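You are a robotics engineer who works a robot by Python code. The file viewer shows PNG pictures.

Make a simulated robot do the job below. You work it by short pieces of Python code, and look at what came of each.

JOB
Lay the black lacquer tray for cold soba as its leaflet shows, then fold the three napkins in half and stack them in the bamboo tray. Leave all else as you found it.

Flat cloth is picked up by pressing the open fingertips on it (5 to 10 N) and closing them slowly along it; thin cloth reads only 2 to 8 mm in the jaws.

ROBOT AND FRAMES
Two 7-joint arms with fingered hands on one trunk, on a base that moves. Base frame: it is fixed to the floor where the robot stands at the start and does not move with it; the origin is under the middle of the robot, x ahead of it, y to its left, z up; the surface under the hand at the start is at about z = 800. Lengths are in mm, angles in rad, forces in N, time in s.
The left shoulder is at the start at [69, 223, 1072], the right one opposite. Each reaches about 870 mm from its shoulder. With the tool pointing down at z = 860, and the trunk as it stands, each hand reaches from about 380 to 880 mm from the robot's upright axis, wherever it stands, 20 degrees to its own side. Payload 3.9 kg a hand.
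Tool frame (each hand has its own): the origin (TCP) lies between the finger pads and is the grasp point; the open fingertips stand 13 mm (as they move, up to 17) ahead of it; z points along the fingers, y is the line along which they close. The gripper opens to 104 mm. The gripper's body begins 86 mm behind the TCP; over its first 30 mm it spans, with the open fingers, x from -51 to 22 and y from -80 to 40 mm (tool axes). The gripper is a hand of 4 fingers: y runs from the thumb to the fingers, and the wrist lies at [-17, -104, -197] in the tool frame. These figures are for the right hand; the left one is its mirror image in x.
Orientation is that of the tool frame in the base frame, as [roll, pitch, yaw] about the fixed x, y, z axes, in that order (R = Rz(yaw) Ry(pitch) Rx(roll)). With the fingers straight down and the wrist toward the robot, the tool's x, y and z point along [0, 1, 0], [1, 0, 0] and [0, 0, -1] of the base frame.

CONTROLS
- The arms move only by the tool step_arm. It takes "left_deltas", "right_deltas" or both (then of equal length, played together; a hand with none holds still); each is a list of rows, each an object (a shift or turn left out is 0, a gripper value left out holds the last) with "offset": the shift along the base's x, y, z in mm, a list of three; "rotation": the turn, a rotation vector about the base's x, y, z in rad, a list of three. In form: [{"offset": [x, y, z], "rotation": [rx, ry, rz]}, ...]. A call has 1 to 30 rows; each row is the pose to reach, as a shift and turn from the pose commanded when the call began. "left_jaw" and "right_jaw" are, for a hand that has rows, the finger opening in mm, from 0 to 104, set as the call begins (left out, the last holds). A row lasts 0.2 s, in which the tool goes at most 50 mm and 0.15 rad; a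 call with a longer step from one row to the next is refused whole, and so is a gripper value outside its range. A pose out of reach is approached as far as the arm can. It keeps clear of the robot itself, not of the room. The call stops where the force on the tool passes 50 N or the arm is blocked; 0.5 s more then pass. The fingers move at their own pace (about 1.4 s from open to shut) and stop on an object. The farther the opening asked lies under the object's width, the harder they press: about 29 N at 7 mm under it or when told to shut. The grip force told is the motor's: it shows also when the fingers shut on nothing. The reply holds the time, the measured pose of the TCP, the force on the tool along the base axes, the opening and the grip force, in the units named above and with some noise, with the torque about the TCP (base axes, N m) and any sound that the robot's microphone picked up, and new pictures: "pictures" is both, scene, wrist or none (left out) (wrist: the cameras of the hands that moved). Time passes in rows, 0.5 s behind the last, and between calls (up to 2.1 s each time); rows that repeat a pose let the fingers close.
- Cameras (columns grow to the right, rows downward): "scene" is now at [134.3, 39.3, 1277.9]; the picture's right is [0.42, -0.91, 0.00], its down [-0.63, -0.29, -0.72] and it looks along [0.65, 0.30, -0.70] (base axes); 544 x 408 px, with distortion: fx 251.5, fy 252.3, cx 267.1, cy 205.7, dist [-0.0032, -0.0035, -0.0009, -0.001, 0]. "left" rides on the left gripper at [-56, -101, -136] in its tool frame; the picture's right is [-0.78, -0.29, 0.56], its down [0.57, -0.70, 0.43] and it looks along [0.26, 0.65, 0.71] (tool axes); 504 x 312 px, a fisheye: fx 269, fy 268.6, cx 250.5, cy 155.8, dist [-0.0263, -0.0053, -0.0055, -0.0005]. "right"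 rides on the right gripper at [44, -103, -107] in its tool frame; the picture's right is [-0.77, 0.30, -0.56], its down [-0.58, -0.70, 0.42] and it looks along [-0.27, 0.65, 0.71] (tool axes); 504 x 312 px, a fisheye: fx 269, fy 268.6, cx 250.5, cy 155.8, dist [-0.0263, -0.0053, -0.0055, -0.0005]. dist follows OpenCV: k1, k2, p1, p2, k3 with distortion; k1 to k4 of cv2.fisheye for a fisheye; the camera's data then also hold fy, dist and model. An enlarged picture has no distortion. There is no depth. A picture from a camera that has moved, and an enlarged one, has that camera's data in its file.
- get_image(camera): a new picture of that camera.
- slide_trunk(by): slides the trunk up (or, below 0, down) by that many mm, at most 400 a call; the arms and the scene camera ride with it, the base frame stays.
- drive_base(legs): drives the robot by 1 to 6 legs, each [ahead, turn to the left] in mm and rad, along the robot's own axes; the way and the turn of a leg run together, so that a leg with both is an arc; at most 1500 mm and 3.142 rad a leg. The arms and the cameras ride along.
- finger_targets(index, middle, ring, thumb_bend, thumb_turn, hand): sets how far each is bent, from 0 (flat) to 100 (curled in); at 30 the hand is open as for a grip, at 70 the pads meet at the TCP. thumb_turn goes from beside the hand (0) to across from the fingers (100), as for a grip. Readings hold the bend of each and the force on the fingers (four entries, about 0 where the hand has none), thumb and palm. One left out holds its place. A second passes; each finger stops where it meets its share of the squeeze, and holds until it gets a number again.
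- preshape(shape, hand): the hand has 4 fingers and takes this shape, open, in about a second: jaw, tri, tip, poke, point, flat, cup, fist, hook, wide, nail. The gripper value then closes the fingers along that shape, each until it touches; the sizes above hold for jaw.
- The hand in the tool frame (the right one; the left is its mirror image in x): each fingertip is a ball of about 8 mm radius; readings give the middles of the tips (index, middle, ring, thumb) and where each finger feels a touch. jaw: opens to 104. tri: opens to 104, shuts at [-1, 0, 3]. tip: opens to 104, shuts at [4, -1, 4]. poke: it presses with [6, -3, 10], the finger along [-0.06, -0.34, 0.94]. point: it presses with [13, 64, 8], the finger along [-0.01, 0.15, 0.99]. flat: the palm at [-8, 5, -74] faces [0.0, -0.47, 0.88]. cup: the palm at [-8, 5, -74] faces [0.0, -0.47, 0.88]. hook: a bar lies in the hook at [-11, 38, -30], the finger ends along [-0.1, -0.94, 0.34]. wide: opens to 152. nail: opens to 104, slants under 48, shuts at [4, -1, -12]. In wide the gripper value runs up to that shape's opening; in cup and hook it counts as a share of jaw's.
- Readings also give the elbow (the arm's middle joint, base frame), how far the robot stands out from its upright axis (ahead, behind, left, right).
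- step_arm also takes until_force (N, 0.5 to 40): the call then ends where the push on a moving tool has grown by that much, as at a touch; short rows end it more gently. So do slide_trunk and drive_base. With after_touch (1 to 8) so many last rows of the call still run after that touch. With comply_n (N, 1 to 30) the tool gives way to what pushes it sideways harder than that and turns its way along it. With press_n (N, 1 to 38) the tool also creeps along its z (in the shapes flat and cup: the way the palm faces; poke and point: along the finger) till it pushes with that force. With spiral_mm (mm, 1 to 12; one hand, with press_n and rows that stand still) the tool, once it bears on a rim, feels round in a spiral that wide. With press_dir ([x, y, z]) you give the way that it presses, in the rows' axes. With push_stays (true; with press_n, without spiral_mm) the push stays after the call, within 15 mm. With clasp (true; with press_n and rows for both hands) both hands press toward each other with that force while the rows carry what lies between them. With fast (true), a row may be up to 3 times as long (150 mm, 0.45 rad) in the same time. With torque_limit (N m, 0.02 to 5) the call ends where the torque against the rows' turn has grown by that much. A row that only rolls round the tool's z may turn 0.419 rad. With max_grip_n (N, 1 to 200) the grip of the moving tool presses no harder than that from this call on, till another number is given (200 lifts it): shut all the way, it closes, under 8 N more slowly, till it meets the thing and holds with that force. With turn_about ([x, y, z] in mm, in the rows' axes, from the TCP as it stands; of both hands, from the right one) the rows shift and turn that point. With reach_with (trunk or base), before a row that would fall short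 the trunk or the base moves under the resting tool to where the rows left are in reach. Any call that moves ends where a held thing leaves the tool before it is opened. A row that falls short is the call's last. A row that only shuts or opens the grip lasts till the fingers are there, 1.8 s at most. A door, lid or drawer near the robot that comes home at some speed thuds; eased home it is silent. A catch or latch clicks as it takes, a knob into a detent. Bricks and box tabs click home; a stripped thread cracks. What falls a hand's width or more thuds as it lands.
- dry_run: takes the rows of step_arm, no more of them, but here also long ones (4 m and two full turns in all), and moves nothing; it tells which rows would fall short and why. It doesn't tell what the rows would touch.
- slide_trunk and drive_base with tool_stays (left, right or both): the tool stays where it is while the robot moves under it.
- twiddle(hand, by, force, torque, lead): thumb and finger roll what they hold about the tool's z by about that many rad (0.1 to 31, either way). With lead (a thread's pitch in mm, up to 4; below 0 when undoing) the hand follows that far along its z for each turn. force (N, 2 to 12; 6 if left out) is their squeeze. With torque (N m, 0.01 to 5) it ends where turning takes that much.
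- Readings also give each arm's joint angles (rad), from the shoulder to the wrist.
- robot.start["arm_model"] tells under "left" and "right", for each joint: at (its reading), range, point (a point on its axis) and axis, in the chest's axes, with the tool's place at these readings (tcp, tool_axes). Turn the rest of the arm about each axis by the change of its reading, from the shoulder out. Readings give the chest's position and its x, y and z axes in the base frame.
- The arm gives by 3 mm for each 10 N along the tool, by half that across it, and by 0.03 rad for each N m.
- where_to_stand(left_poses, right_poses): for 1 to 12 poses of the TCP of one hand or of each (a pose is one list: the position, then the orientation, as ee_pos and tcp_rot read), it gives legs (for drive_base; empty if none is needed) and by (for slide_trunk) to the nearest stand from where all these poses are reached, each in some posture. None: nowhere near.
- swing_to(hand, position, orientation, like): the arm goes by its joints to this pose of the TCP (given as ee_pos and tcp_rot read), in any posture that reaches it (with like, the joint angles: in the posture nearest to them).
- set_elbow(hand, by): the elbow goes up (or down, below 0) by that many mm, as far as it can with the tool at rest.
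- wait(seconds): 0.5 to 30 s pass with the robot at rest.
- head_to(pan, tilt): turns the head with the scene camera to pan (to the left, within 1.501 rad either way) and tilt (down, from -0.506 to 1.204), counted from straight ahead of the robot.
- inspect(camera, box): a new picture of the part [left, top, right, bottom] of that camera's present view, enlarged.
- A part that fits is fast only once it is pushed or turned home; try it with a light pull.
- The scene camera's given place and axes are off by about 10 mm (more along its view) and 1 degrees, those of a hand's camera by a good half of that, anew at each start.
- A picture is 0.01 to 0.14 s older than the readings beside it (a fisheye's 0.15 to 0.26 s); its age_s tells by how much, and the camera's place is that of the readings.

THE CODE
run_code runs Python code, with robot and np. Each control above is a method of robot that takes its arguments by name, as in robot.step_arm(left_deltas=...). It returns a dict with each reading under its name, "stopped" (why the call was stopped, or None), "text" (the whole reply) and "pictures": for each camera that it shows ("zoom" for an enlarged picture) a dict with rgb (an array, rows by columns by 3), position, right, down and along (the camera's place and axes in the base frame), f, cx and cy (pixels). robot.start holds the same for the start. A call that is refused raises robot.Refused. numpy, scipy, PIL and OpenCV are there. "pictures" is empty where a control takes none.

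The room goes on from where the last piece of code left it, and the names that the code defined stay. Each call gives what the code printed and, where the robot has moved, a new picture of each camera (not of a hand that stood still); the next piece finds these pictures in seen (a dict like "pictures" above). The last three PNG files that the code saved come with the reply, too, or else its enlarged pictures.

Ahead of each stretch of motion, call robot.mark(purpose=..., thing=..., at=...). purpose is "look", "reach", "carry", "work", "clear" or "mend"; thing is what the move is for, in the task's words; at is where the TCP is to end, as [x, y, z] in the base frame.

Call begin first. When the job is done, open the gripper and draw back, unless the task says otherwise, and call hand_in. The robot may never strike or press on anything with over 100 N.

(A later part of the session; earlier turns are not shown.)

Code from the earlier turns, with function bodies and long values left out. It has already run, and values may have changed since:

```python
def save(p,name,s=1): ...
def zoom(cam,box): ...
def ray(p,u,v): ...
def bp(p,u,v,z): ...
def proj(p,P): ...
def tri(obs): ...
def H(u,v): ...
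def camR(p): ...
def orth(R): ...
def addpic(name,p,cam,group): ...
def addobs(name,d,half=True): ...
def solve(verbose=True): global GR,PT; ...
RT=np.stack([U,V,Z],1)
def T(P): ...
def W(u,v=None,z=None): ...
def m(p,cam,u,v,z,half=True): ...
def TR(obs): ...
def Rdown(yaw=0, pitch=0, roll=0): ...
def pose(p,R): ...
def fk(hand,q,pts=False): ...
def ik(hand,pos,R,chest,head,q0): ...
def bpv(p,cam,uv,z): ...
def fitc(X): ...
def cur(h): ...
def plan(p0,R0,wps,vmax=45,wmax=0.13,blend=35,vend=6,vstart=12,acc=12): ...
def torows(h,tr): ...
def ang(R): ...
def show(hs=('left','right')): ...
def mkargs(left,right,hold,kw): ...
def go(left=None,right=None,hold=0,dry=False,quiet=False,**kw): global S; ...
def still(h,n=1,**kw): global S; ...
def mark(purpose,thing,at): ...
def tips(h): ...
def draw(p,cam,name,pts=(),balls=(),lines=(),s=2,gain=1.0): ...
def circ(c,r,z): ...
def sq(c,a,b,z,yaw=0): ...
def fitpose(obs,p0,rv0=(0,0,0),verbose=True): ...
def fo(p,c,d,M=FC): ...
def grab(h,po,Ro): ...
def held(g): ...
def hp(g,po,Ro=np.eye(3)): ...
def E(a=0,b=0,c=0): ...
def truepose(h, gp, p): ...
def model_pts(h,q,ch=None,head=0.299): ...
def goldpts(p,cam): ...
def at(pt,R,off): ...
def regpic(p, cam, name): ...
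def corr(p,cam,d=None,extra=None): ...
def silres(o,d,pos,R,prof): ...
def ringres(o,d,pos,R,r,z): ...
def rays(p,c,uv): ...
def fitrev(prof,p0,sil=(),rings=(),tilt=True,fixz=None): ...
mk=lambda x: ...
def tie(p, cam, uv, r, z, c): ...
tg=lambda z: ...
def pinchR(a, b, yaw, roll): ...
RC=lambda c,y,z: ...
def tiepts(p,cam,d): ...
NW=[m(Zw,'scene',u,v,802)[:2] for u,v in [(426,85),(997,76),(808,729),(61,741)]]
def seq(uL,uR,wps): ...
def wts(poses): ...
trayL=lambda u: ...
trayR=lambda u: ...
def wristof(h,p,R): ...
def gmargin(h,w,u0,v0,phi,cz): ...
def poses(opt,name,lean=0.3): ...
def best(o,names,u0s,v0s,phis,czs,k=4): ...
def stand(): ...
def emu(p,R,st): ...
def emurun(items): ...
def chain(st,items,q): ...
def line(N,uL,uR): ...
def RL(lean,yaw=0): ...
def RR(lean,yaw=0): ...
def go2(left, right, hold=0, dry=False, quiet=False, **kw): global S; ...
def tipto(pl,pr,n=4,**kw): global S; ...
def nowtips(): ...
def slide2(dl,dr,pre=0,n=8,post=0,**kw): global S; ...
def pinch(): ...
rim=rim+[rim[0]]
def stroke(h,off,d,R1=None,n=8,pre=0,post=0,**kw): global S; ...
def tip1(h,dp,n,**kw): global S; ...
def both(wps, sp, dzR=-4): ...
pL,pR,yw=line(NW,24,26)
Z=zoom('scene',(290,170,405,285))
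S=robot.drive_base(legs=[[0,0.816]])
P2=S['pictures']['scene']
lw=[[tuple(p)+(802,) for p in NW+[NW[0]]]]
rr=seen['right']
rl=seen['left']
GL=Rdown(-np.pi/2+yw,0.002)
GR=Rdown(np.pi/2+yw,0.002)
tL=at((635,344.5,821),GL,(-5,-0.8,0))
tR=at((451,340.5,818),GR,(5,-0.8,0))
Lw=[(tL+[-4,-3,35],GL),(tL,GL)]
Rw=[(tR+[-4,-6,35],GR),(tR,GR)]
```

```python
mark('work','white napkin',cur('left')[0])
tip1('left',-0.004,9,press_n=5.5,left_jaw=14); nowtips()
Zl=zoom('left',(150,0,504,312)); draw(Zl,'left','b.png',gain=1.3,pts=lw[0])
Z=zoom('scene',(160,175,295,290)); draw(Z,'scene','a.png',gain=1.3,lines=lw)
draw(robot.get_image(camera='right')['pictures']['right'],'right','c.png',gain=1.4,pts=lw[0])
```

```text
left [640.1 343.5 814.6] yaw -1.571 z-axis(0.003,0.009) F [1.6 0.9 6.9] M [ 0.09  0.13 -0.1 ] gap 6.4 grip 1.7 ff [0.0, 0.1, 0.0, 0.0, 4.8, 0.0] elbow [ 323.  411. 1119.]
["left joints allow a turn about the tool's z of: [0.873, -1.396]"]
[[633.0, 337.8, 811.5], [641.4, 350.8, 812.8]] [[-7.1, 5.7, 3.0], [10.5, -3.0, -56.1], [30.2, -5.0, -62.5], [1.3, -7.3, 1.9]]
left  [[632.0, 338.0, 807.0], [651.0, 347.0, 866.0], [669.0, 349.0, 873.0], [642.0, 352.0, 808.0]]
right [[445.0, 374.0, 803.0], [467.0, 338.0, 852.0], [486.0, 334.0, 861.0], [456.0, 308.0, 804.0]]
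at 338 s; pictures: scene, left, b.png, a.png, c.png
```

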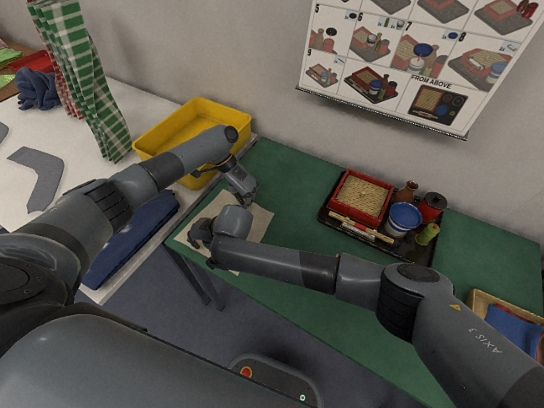

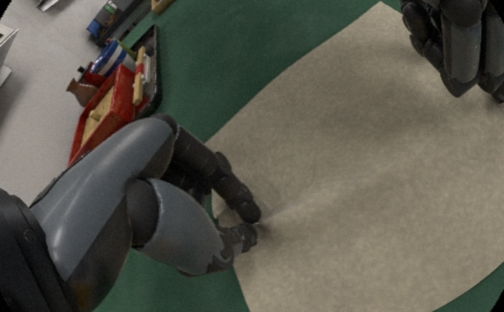

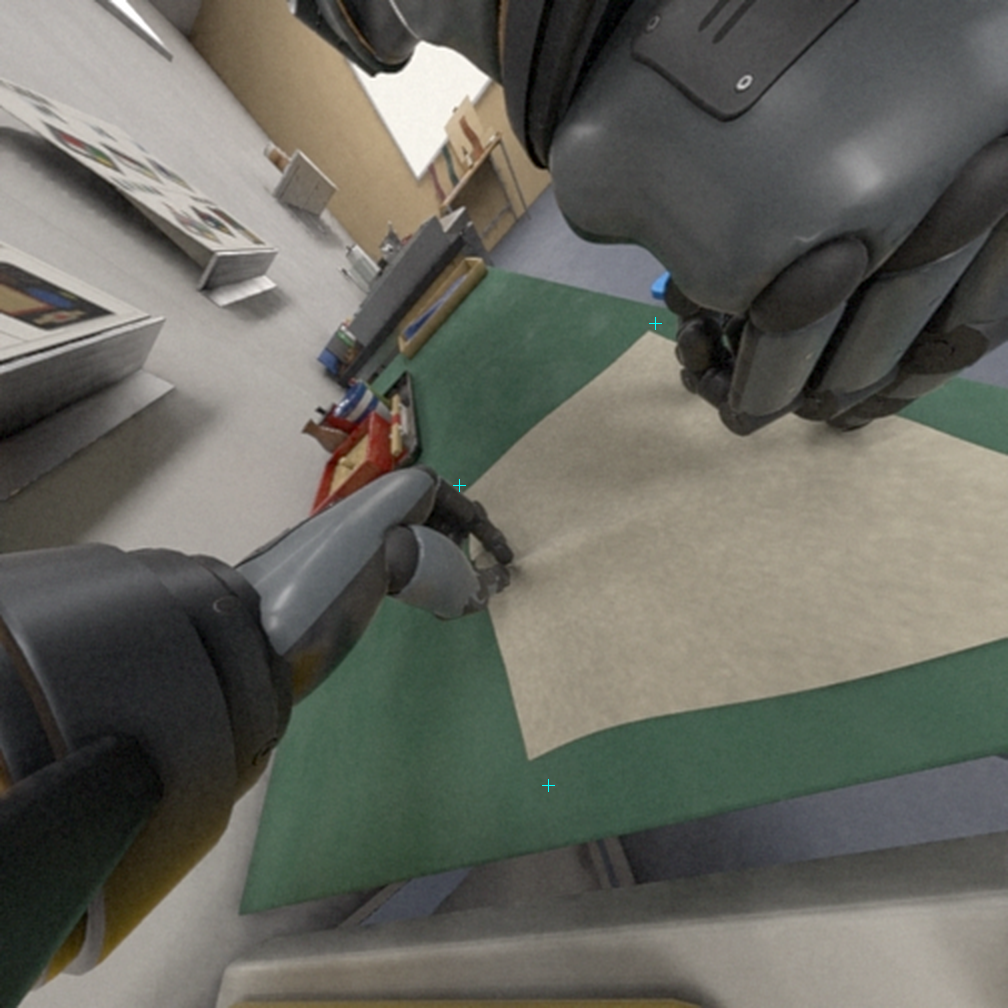

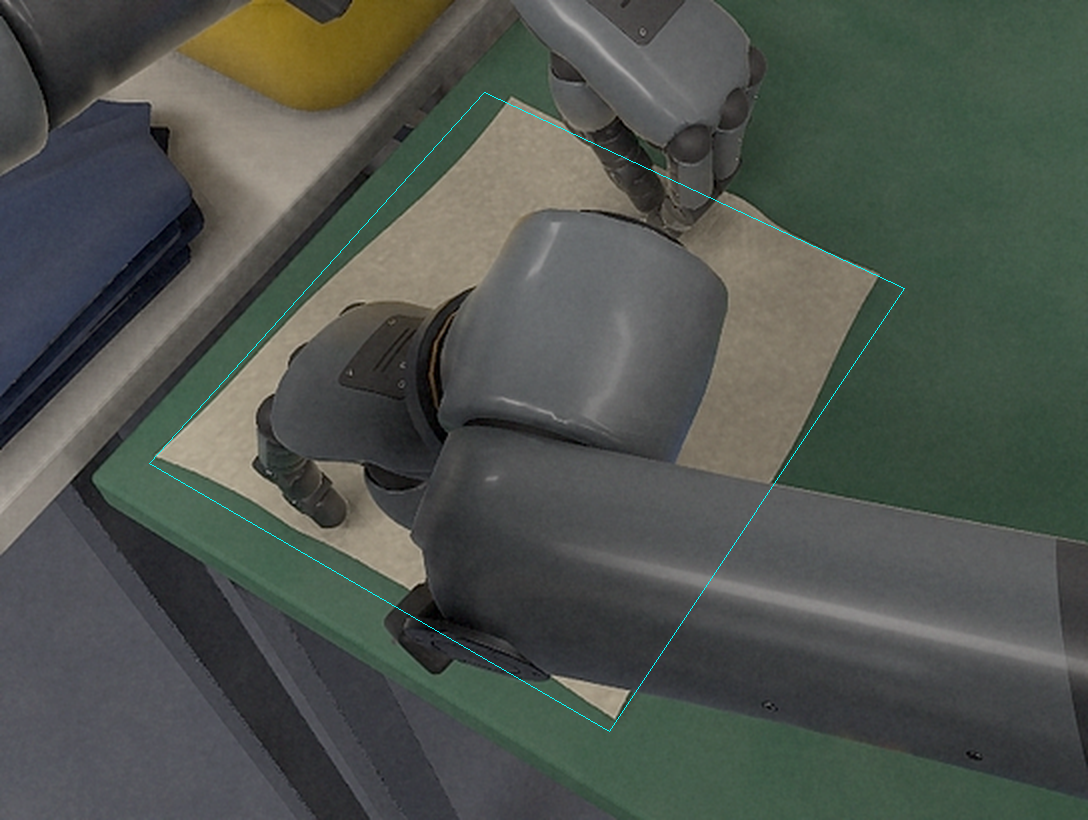

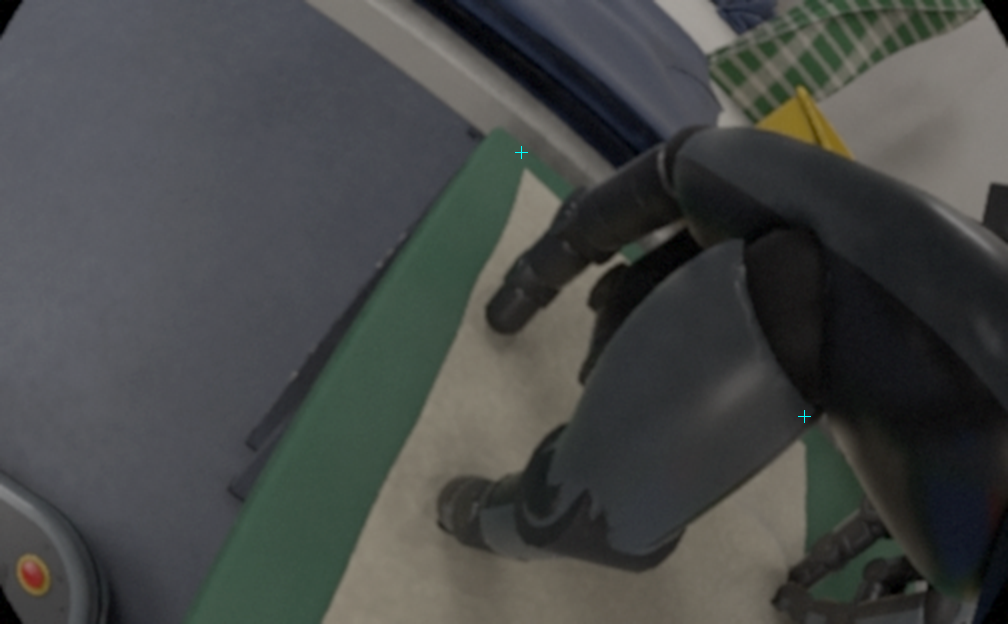

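```python
print(m(Z,'scene',511,97,802),m(Z,'scene',879,274,802))
Zl=zoom('left',(205,170,315,280)); draw(Zl,'left','b.png',gain=1.2)
Zq=zoom('right',(355,262,425,312)); draw(Zq,'right','c.png',gain=1.5)
Z2=zoom('scene',(228,188,268,218)); draw(Z2,'scene','a.png',gain=1.3)
```

```text
[662.6 447.6 802. ] [661.8 241.  802. ]
at 338 s; pictures: b.png, c.png, a.png
```

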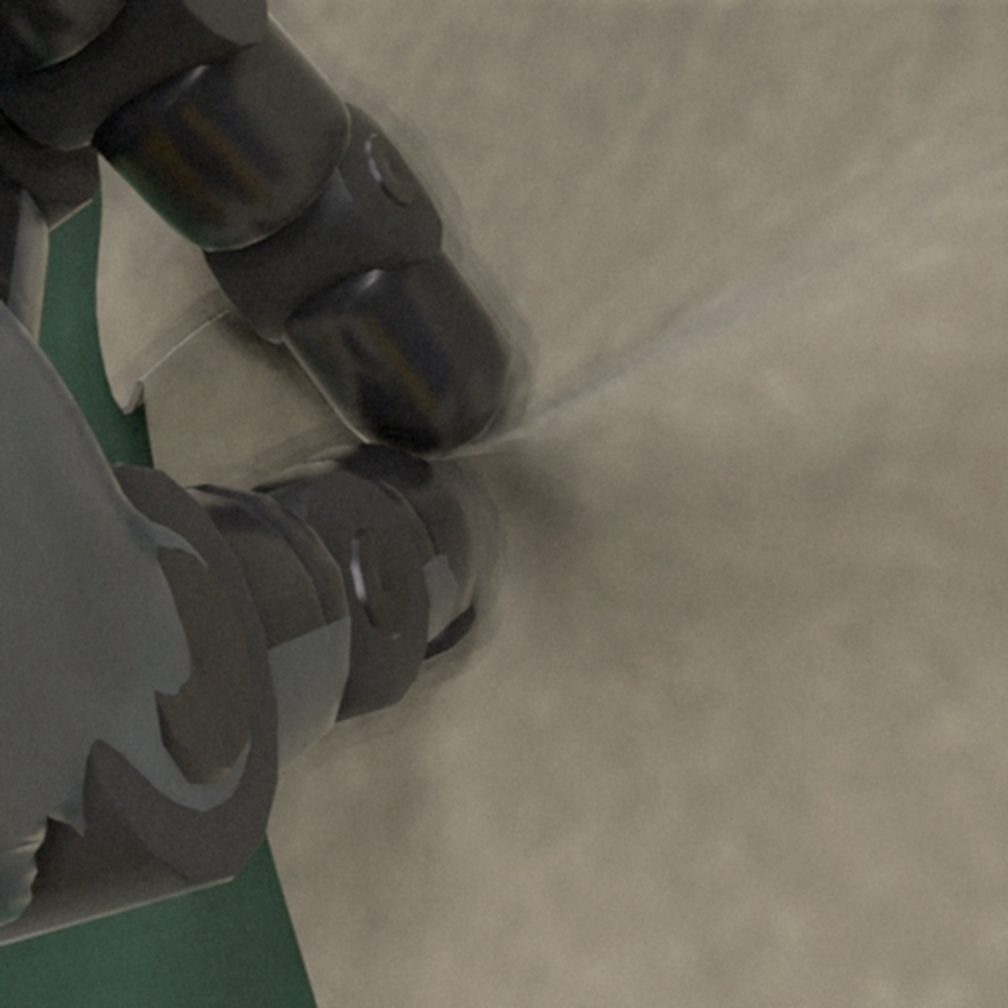

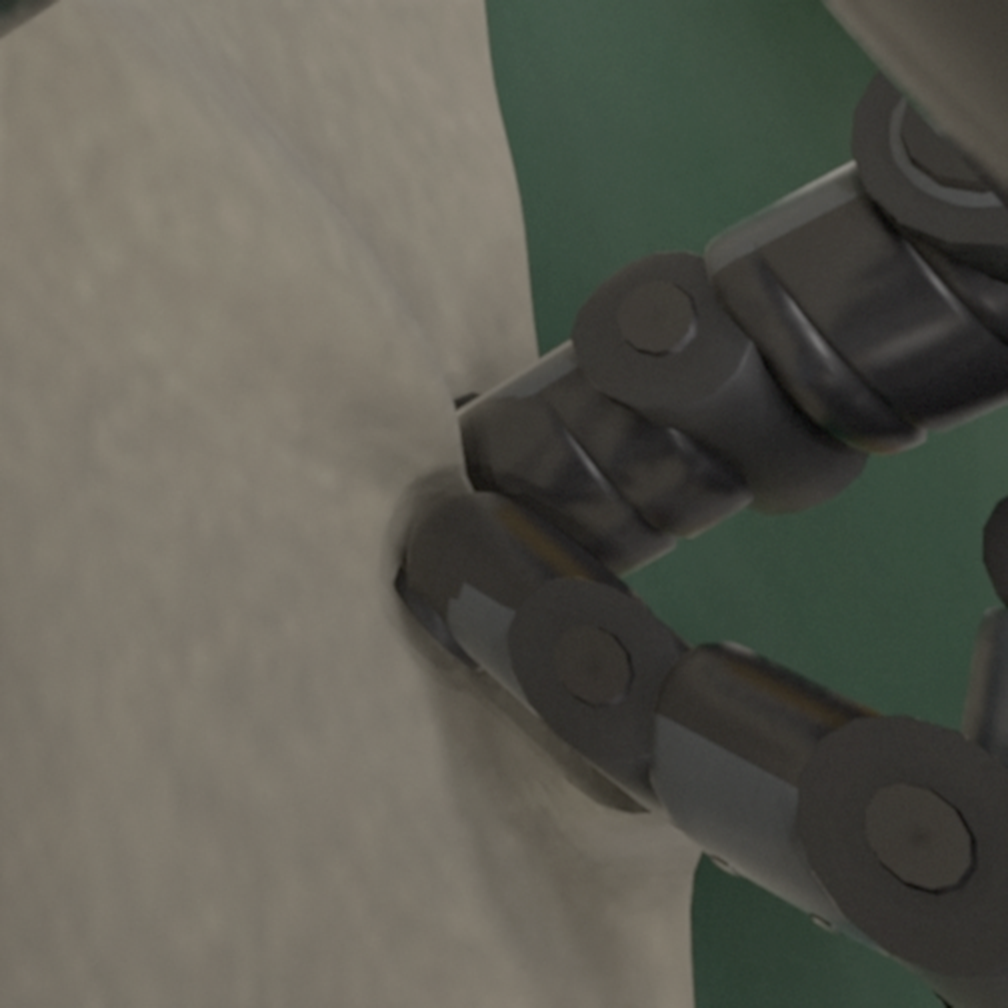

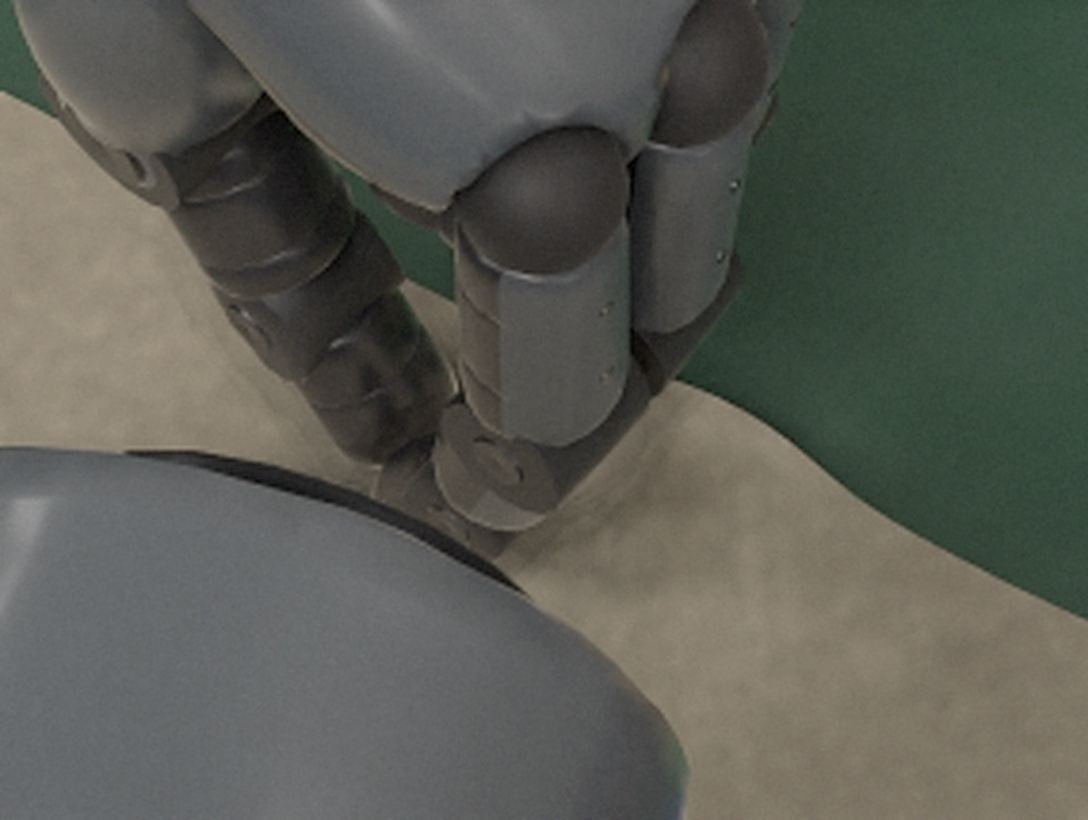

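```python
mark('mend','white napkin',cur('left')[0])
S=robot.step_arm(left_deltas=[dict(offset=[0,0,z]) for z in (6,8,8,6,3)],left_jaw=50); show(['left'])
tip1('left',0.003,4,press_n=6)
Zl=zoom('left',(190,160,330,312)); draw(Zl,'left','b.png',gain=1.2)
```

```text
left [639.  343.  816.2] yaw -1.572 z-axis(0.000,0.004) F [ 0.6 -0.6  2.9] M [-0.07  0.15 -0.08] gap 49.0 grip 0.0 ff [0.1, 0.0, 0.1, 0.0, 0.0, 0.0] elbow [ 322.  412. 1119.]
["left joints allow a turn about the tool's z of: [1.745, -1.396]"]
left [639.1 343.  815.8] yaw -1.574 z-axis(-0.000,-0.004) F [-0.6 -0.7  6. ] M [-0.12  0.17 -0.09] gap 50.1 grip 0.1 ff [0.1, 0.0, 0.0, 0.1, 0.5, 0.0] elbow [ 323.  411. 1119.]
["left joints allow a turn about the tool's z of: [0.873, -1.396]"]
[[629.7, 310.5, 811.7], [639.3, 377.0, 812.7]] [[-9.3, 32.5, 4.2], [11.2, -3.3, -46.5], [29.1, -7.1, -54.0], [0.1, -34.0, 3.0]]
at 340 s; pictures: scene, left, b.png
```

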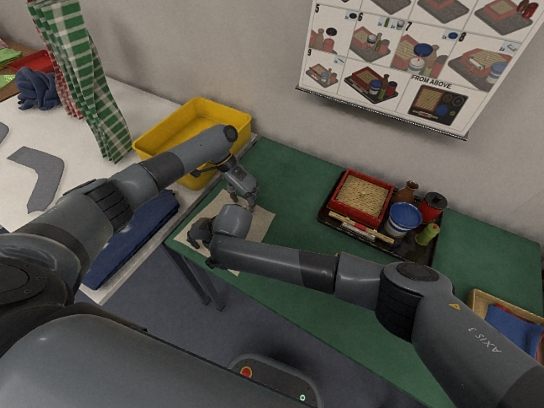

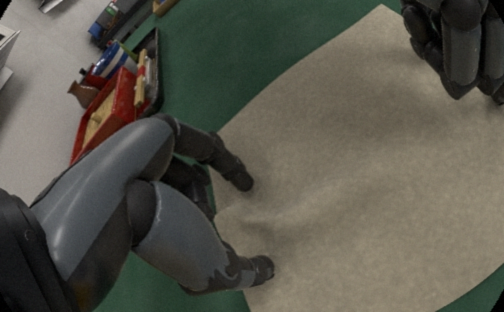

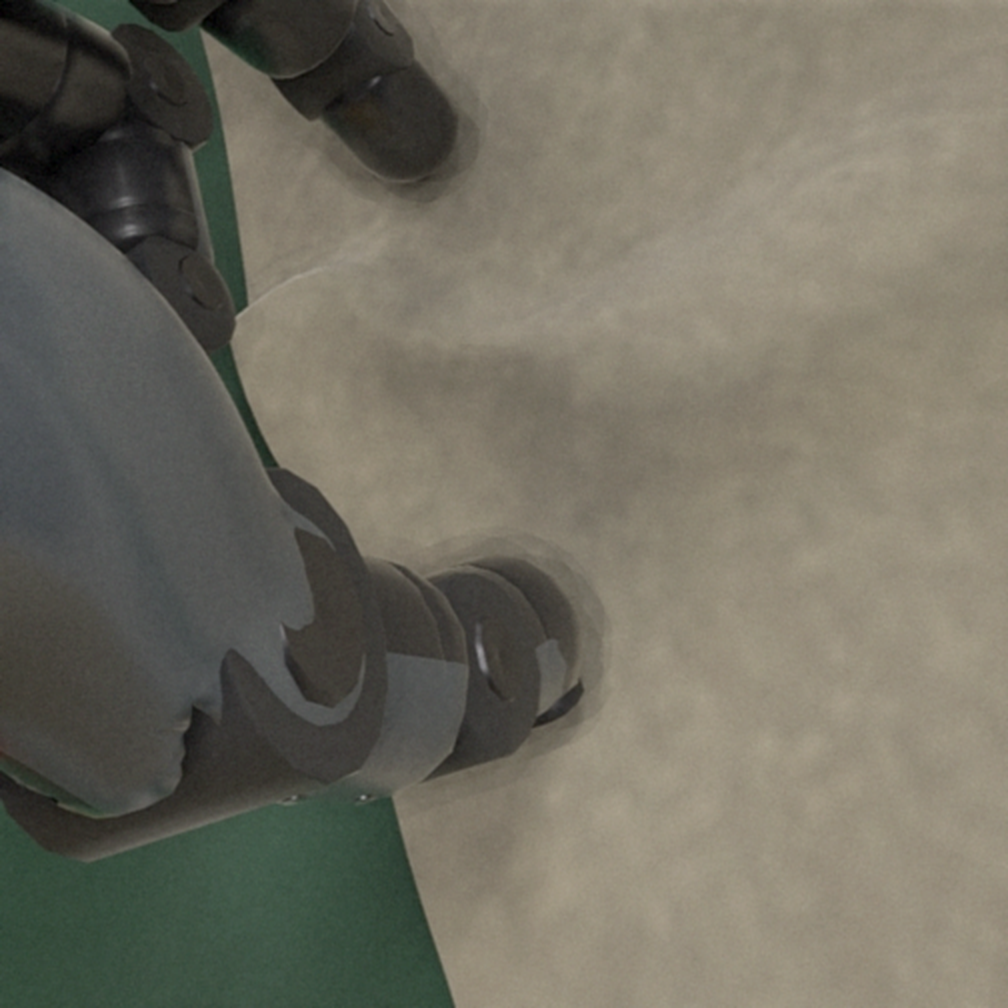

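```python
mark('work','white napkin',cur('left')[0])
tip1('left',0.002,9,press_n=6,left_jaw=14); nowtips()
Zl=zoom('left',(205,170,315,280)); draw(Zl,'left','b.png',gain=1.2)
Z=zoom('scene',(160,175,295,290)); draw(Z,'scene','a.png',gain=1.3,lines=lw)
Zq=zoom('right',(355,262,425,312)); draw(Zq,'right','c.png',gain=1.5)
```

```text
left [638.7 342.5 814.2] yaw -1.574 z-axis(-0.000,-0.004) F [ 0.8 -0.9  7. ] M [-0.04  0.21 -0.13] gap 9.9 grip 2.2 ff [0.0, 0.0, 0.0, 0.0, 2.5, 0.0] elbow [ 324.  410. 1119.]
["left joints allow a turn about the tool's z of: [0.873, -1.396]"]
[[631.6, 337.2, 812.6], [640.6, 350.9, 813.5]] [[-7.1, 5.3, 1.6], [9.7, -3.2, -55.1], [30.1, -5.7, -63.0], [1.9, -8.4, 0.7]]
left  [[632.0, 338.0, 808.0], [651.0, 347.0, 863.0], [669.0, 350.0, 870.0], [640.0, 351.0, 809.0]]
right [[445.0, 374.0, 802.0], [467.0, 338.0, 853.0], [486.0, 334.0, 861.0], [456.0, 308.0, 803.0]]
at 343 s; pictures: scene, left, b.png, a.png, c.png
```

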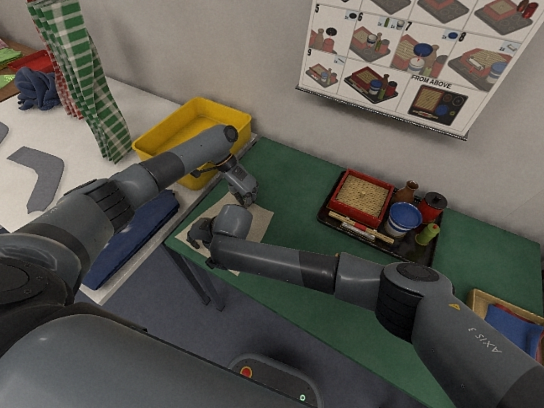

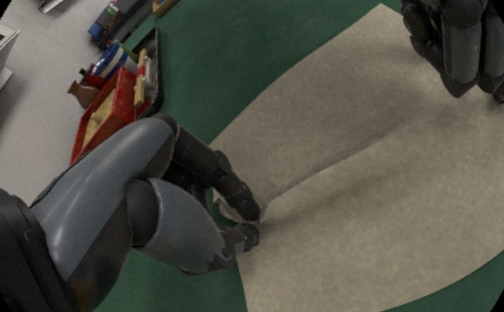

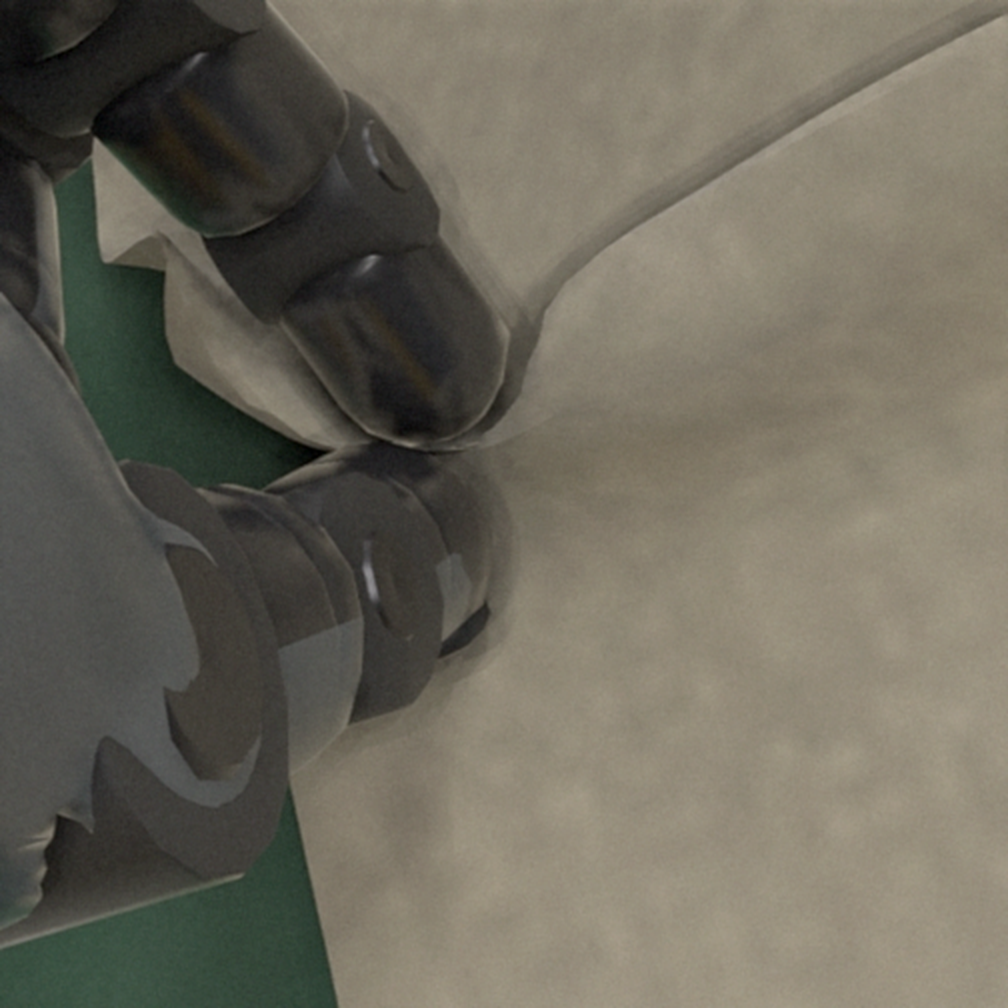

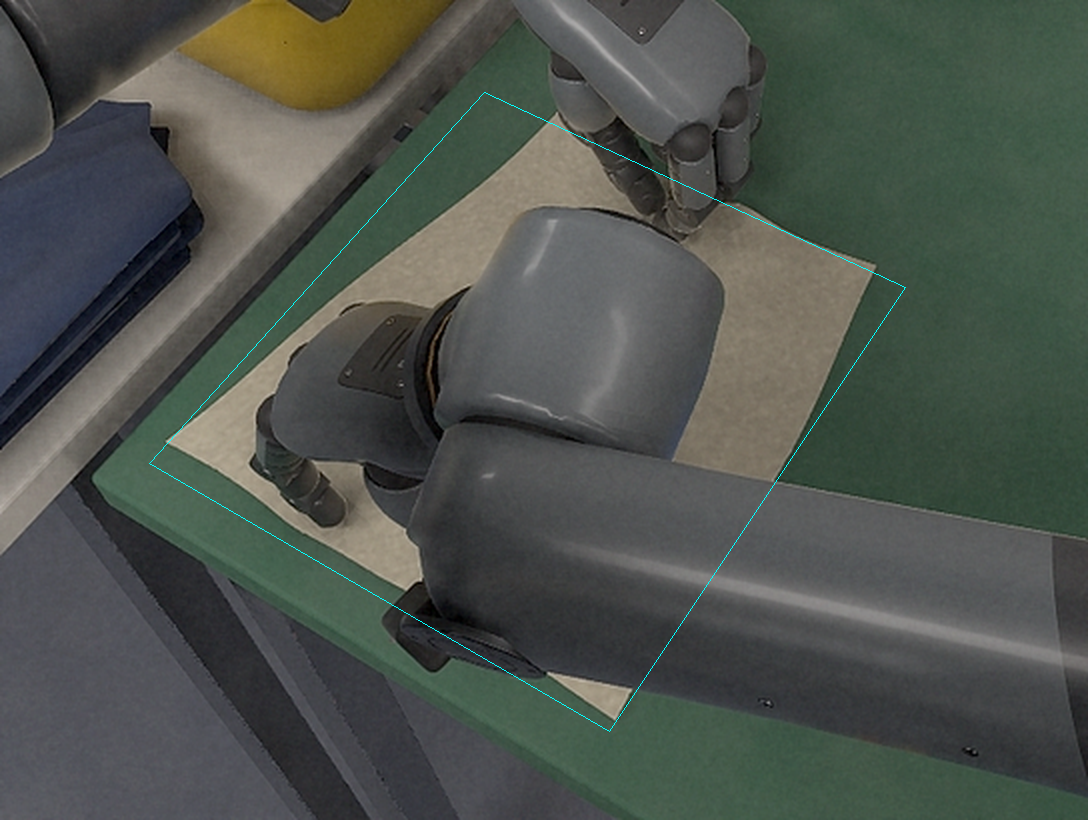

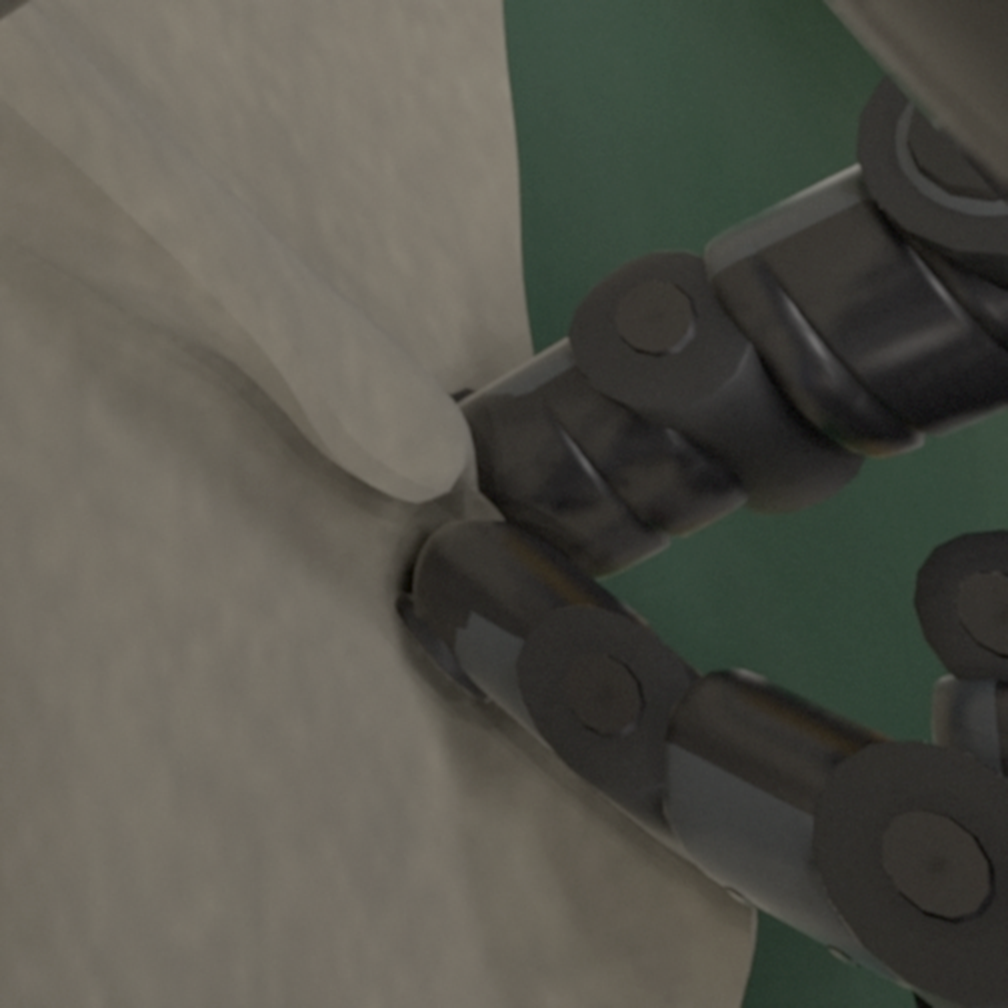

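```python
mark('mend','white napkin',cur('left')[0]+[0,-8,20])
S=robot.step_arm(left_deltas=[dict(offset=[float(x) for x in W(np.array([0,-dv,z],float))]) for dv,z in ((0,10),(3,20),(6,22),(8,22),(8,22))],left_jaw=44); show(['left'])
Zl=zoom('left',(190,150,350,312)); draw(Zl,'left','b.png',gain=1.0)
Z=zoom('scene',(205,180,285,240)); draw(Z,'scene','a.png',gain=1.1,lines=lw)
Zq=zoom('right',(325,232,435,312)); draw(Zq,'right','c.png',gain=1.3)
```

```text
left [638.9 336.  832.4] yaw -1.574 z-axis(-0.000,-0.002) F [ 1.   0.1 -0.6] M [-0.06  0.12 -0.08] gap 43.7 grip 0.1 ff [0.0, 0.0, 0.0, 0.1, 0.0, 0.1] elbow [ 317.  417. 1122.]
["left joints allow a turn about the tool's z of: [1.745, -1.396]"]
at 345 s; pictures: scene, right, left, b.png, a.png, c.png
```

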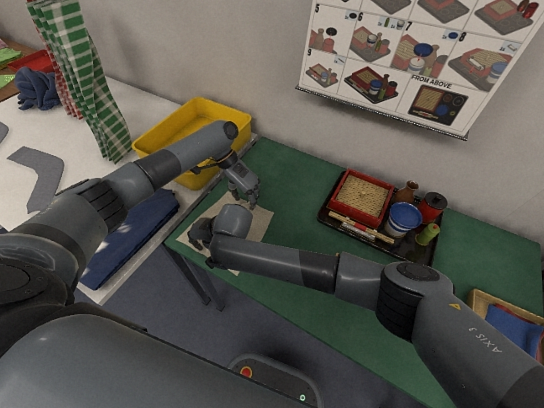

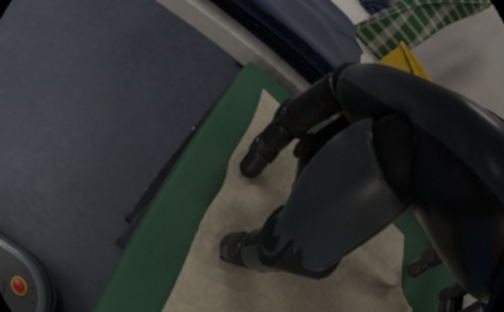

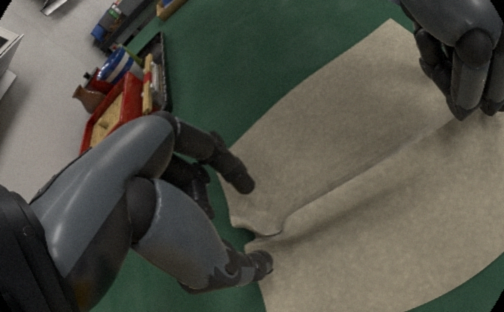

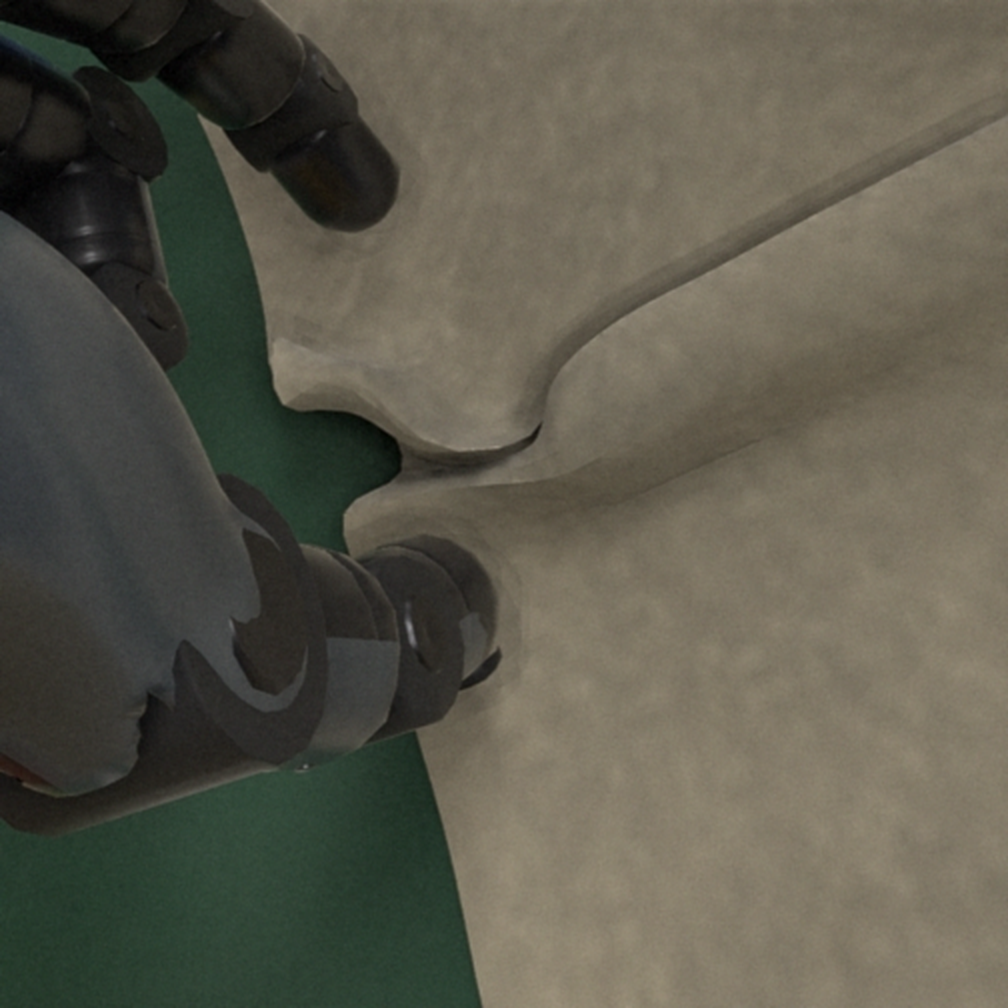

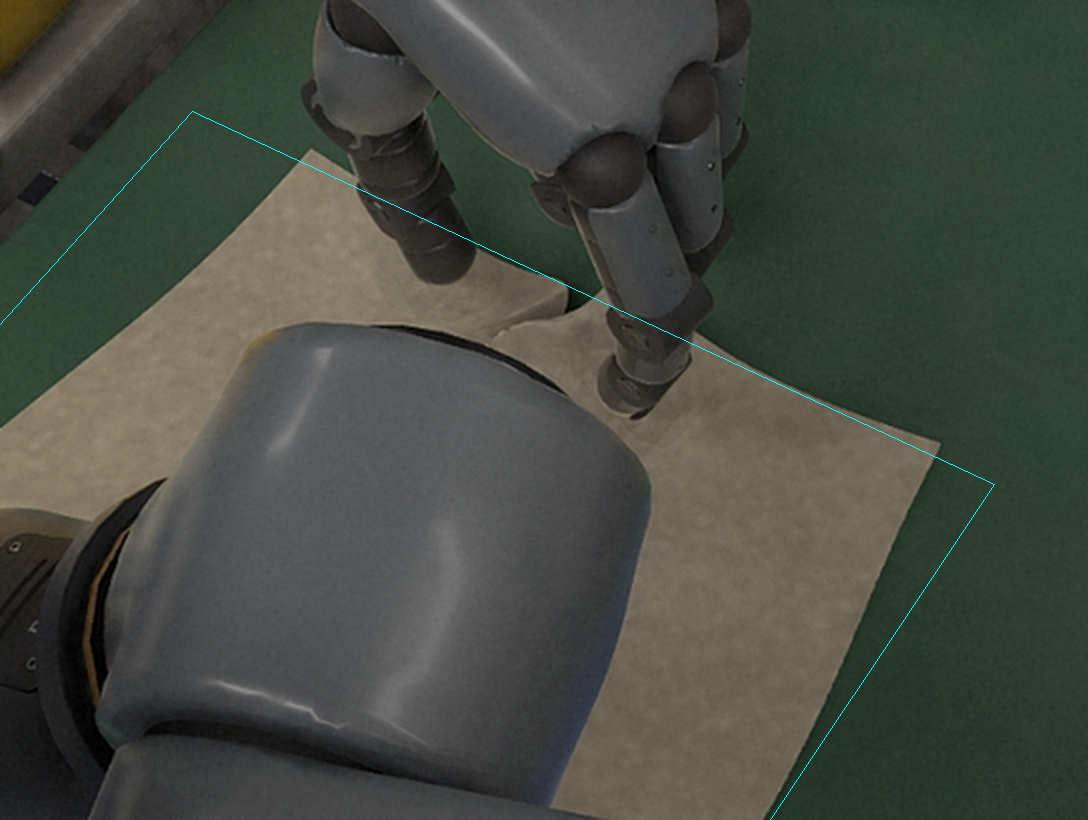

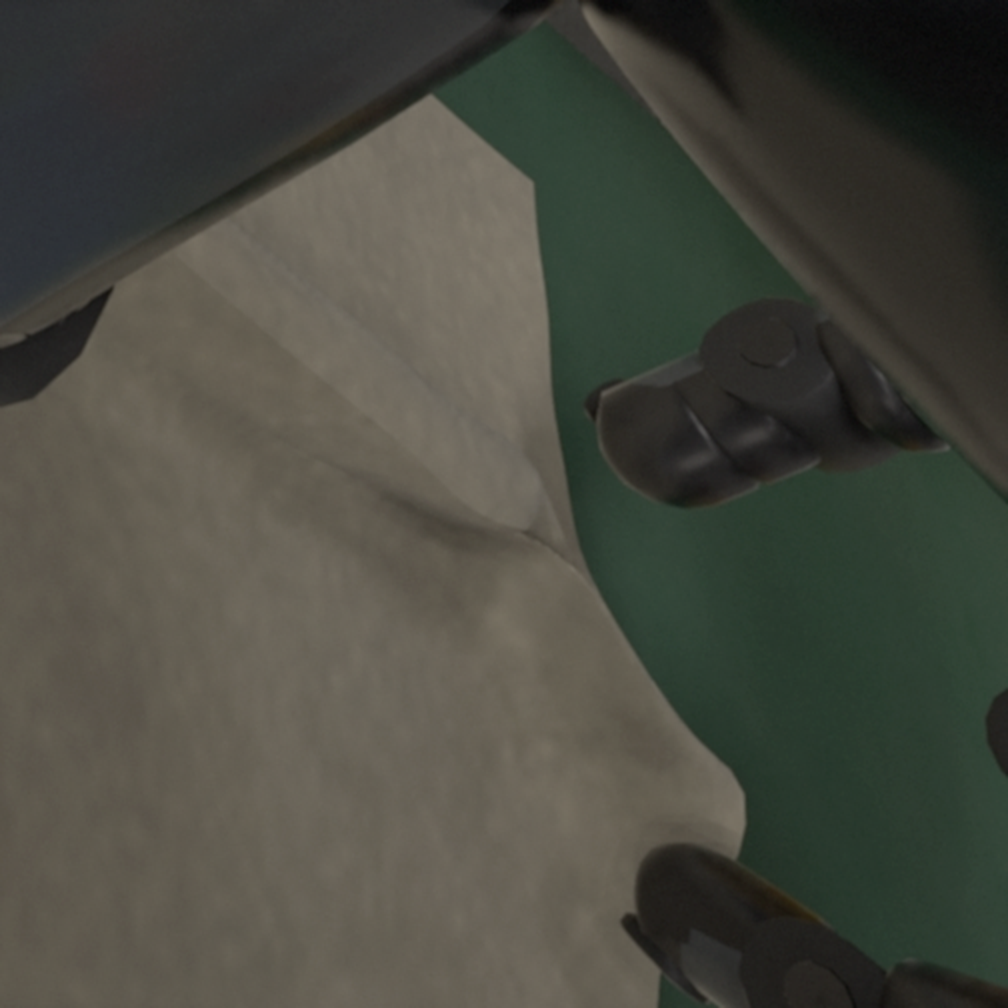

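```python
def crest(uvL,lineR):
    best=None
    for z in np.arange(803,835,0.5):
        X=m(Zl,'left',*uvL,z); q=proj(corr(Zq,'right'),np.atleast_2d(X)@RT.T)[0]*2+0.5
        a,b=np.array(lineR,float); d=abs(np.cross(np.r_[b-a,0],np.r_[q-a,0])[2])/np.linalg.norm(b-a)
        if best is None or d<best[0]: best=(round(d,1),X.tolist(),q.round().tolist())
    return best
for uv in [(560,370),(620,318),(720,262),(850,188),(1000,112)]: print(uv,crest(uv,[(510,525),(170,255)]))
print('left foot',[m(Zl,'left',u,v,803).tolist() for u,v in [(560,520),(700,470),(900,380)]])
print('right foot',[m(Zq,'right',u,v,799).tolist() for u,v in [(470,560),(320,470),(170,390)]])
print('corners',m(Z,'scene',310,149,802),m(Z,'scene',941,443,802)); nowtips()
```

```text
(560, 370) (np.float64(1.5), [618.3, 343.8, 810.0], [492.0, 513.0])
(620, 318) (np.float64(0.3), [607.0, 343.1, 812.0], [459.0, 484.0])
(720, 262) (np.float64(0.1), [591.9, 343.9, 812.0], [392.0, 431.0])
(850, 188) (np.float64(0.7), [573.1, 344.8, 812.0], [305.0, 363.0])
(1000, 112) (np.float64(1.1), [553.6, 346.6, 811.5], [208.0, 284.0])
left foot [[629.3, 358.5, 803.0], [609.0, 362.2, 803.0], [581.5, 365.0, 803.0]]
right foot [[630.9, 342.2, 799.0], [595.0, 340.4, 799.0], [562.5, 337.5, 799.0]]
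corners [663.2 427.1 802. ] [664.9 243.8 802. ]
left  [[630.0, 308.0, 828.0], [650.0, 340.0, 878.0], [669.0, 344.0, 886.0], [639.0, 367.0, 829.0]]
right [[446.0, 363.0, 803.0], [467.0, 338.0, 855.0], [486.0, 334.0, 863.0], [456.0, 310.0, 803.0]]
at 345 s; pictures: scene
```

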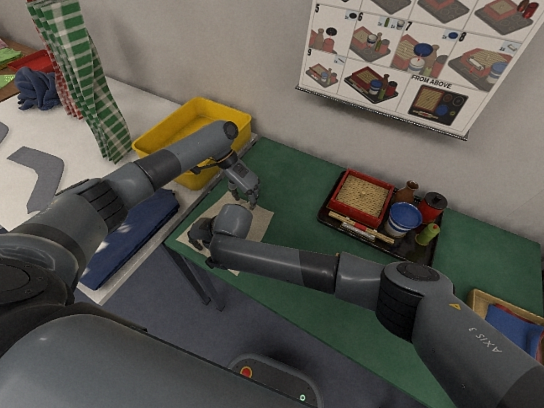

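```python
TL=np.array([0,-31,2.5]); FT=Rdown(-np.pi/2,0.28)
t1=at((630,385,817),FT,TL); w=[(t1+[0,-3,12],FT),(t1,FT)]
go(left=w+[(at((630,428,812),FT,TL),FT)],dry=True)
print('cam',at((630,428,812),FT,TL)+RT.T@FT@np.array([-56,-101,-136.]),'wrist',wristof('left',at((630,428,812),FT,TL),FT))
go(left=w,blend=8,vend=4,quiet=True)
stroke('left',TL,(0,40,0),n=8,pre=4,press_n=5,press_dir=[0,0,-1]); print(tips('left')[3])
Z=zoom('scene',(160,175,295,290)); draw(Z,'scene','a.png',gain=1.1,lines=lw)
draw(robot.get_image(camera='left')['pictures']['left'],'left','b.png',gain=1.1,pts=lw[0])
```

```text
7 rows; left hand would fall short: row 6, 7 (row 6: the arm is stretched; short by 4.0 mm and 0.0 rad; the last pose is in reach with the trunk moved by -150.0 mm; with reach_with the robot looks for a place from which the rows are in reach)
left fingertips at the last pose, as now bent (base frame): [[485.0, 537.0, 827.0], [491.0, 586.0, 866.0], [508.0, 596.0, 873.0], [477.0, 594.0, 811.0]]
cam [574.    533.549 925.761] wrist [647.    553.29  983.557]
left [631.8 380.3 824. ] yaw -1.567 z-axis(0.004,-0.276) F [ 0.6 -4.7  5.9] M [ 0.04  0.14 -0.09] gap 43.0 grip 0.1 ff [0.0, 0.0, 0.0, 0.0, 5.7, 0.0] elbow [ 380.  375. 1144.]
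['left hand out of reach, approached as far as the arm can: row 9 (row 9: the arm is stretched; short by 1.0 mm and 0.0 rad)', "left joints allow a turn about the tool's z of: [0.0, -1.222]"]
[623.5 352.  827.2]
[630.1 406.7 813.2]
at 349 s; pictures: scene, left, a.png, b.png
```

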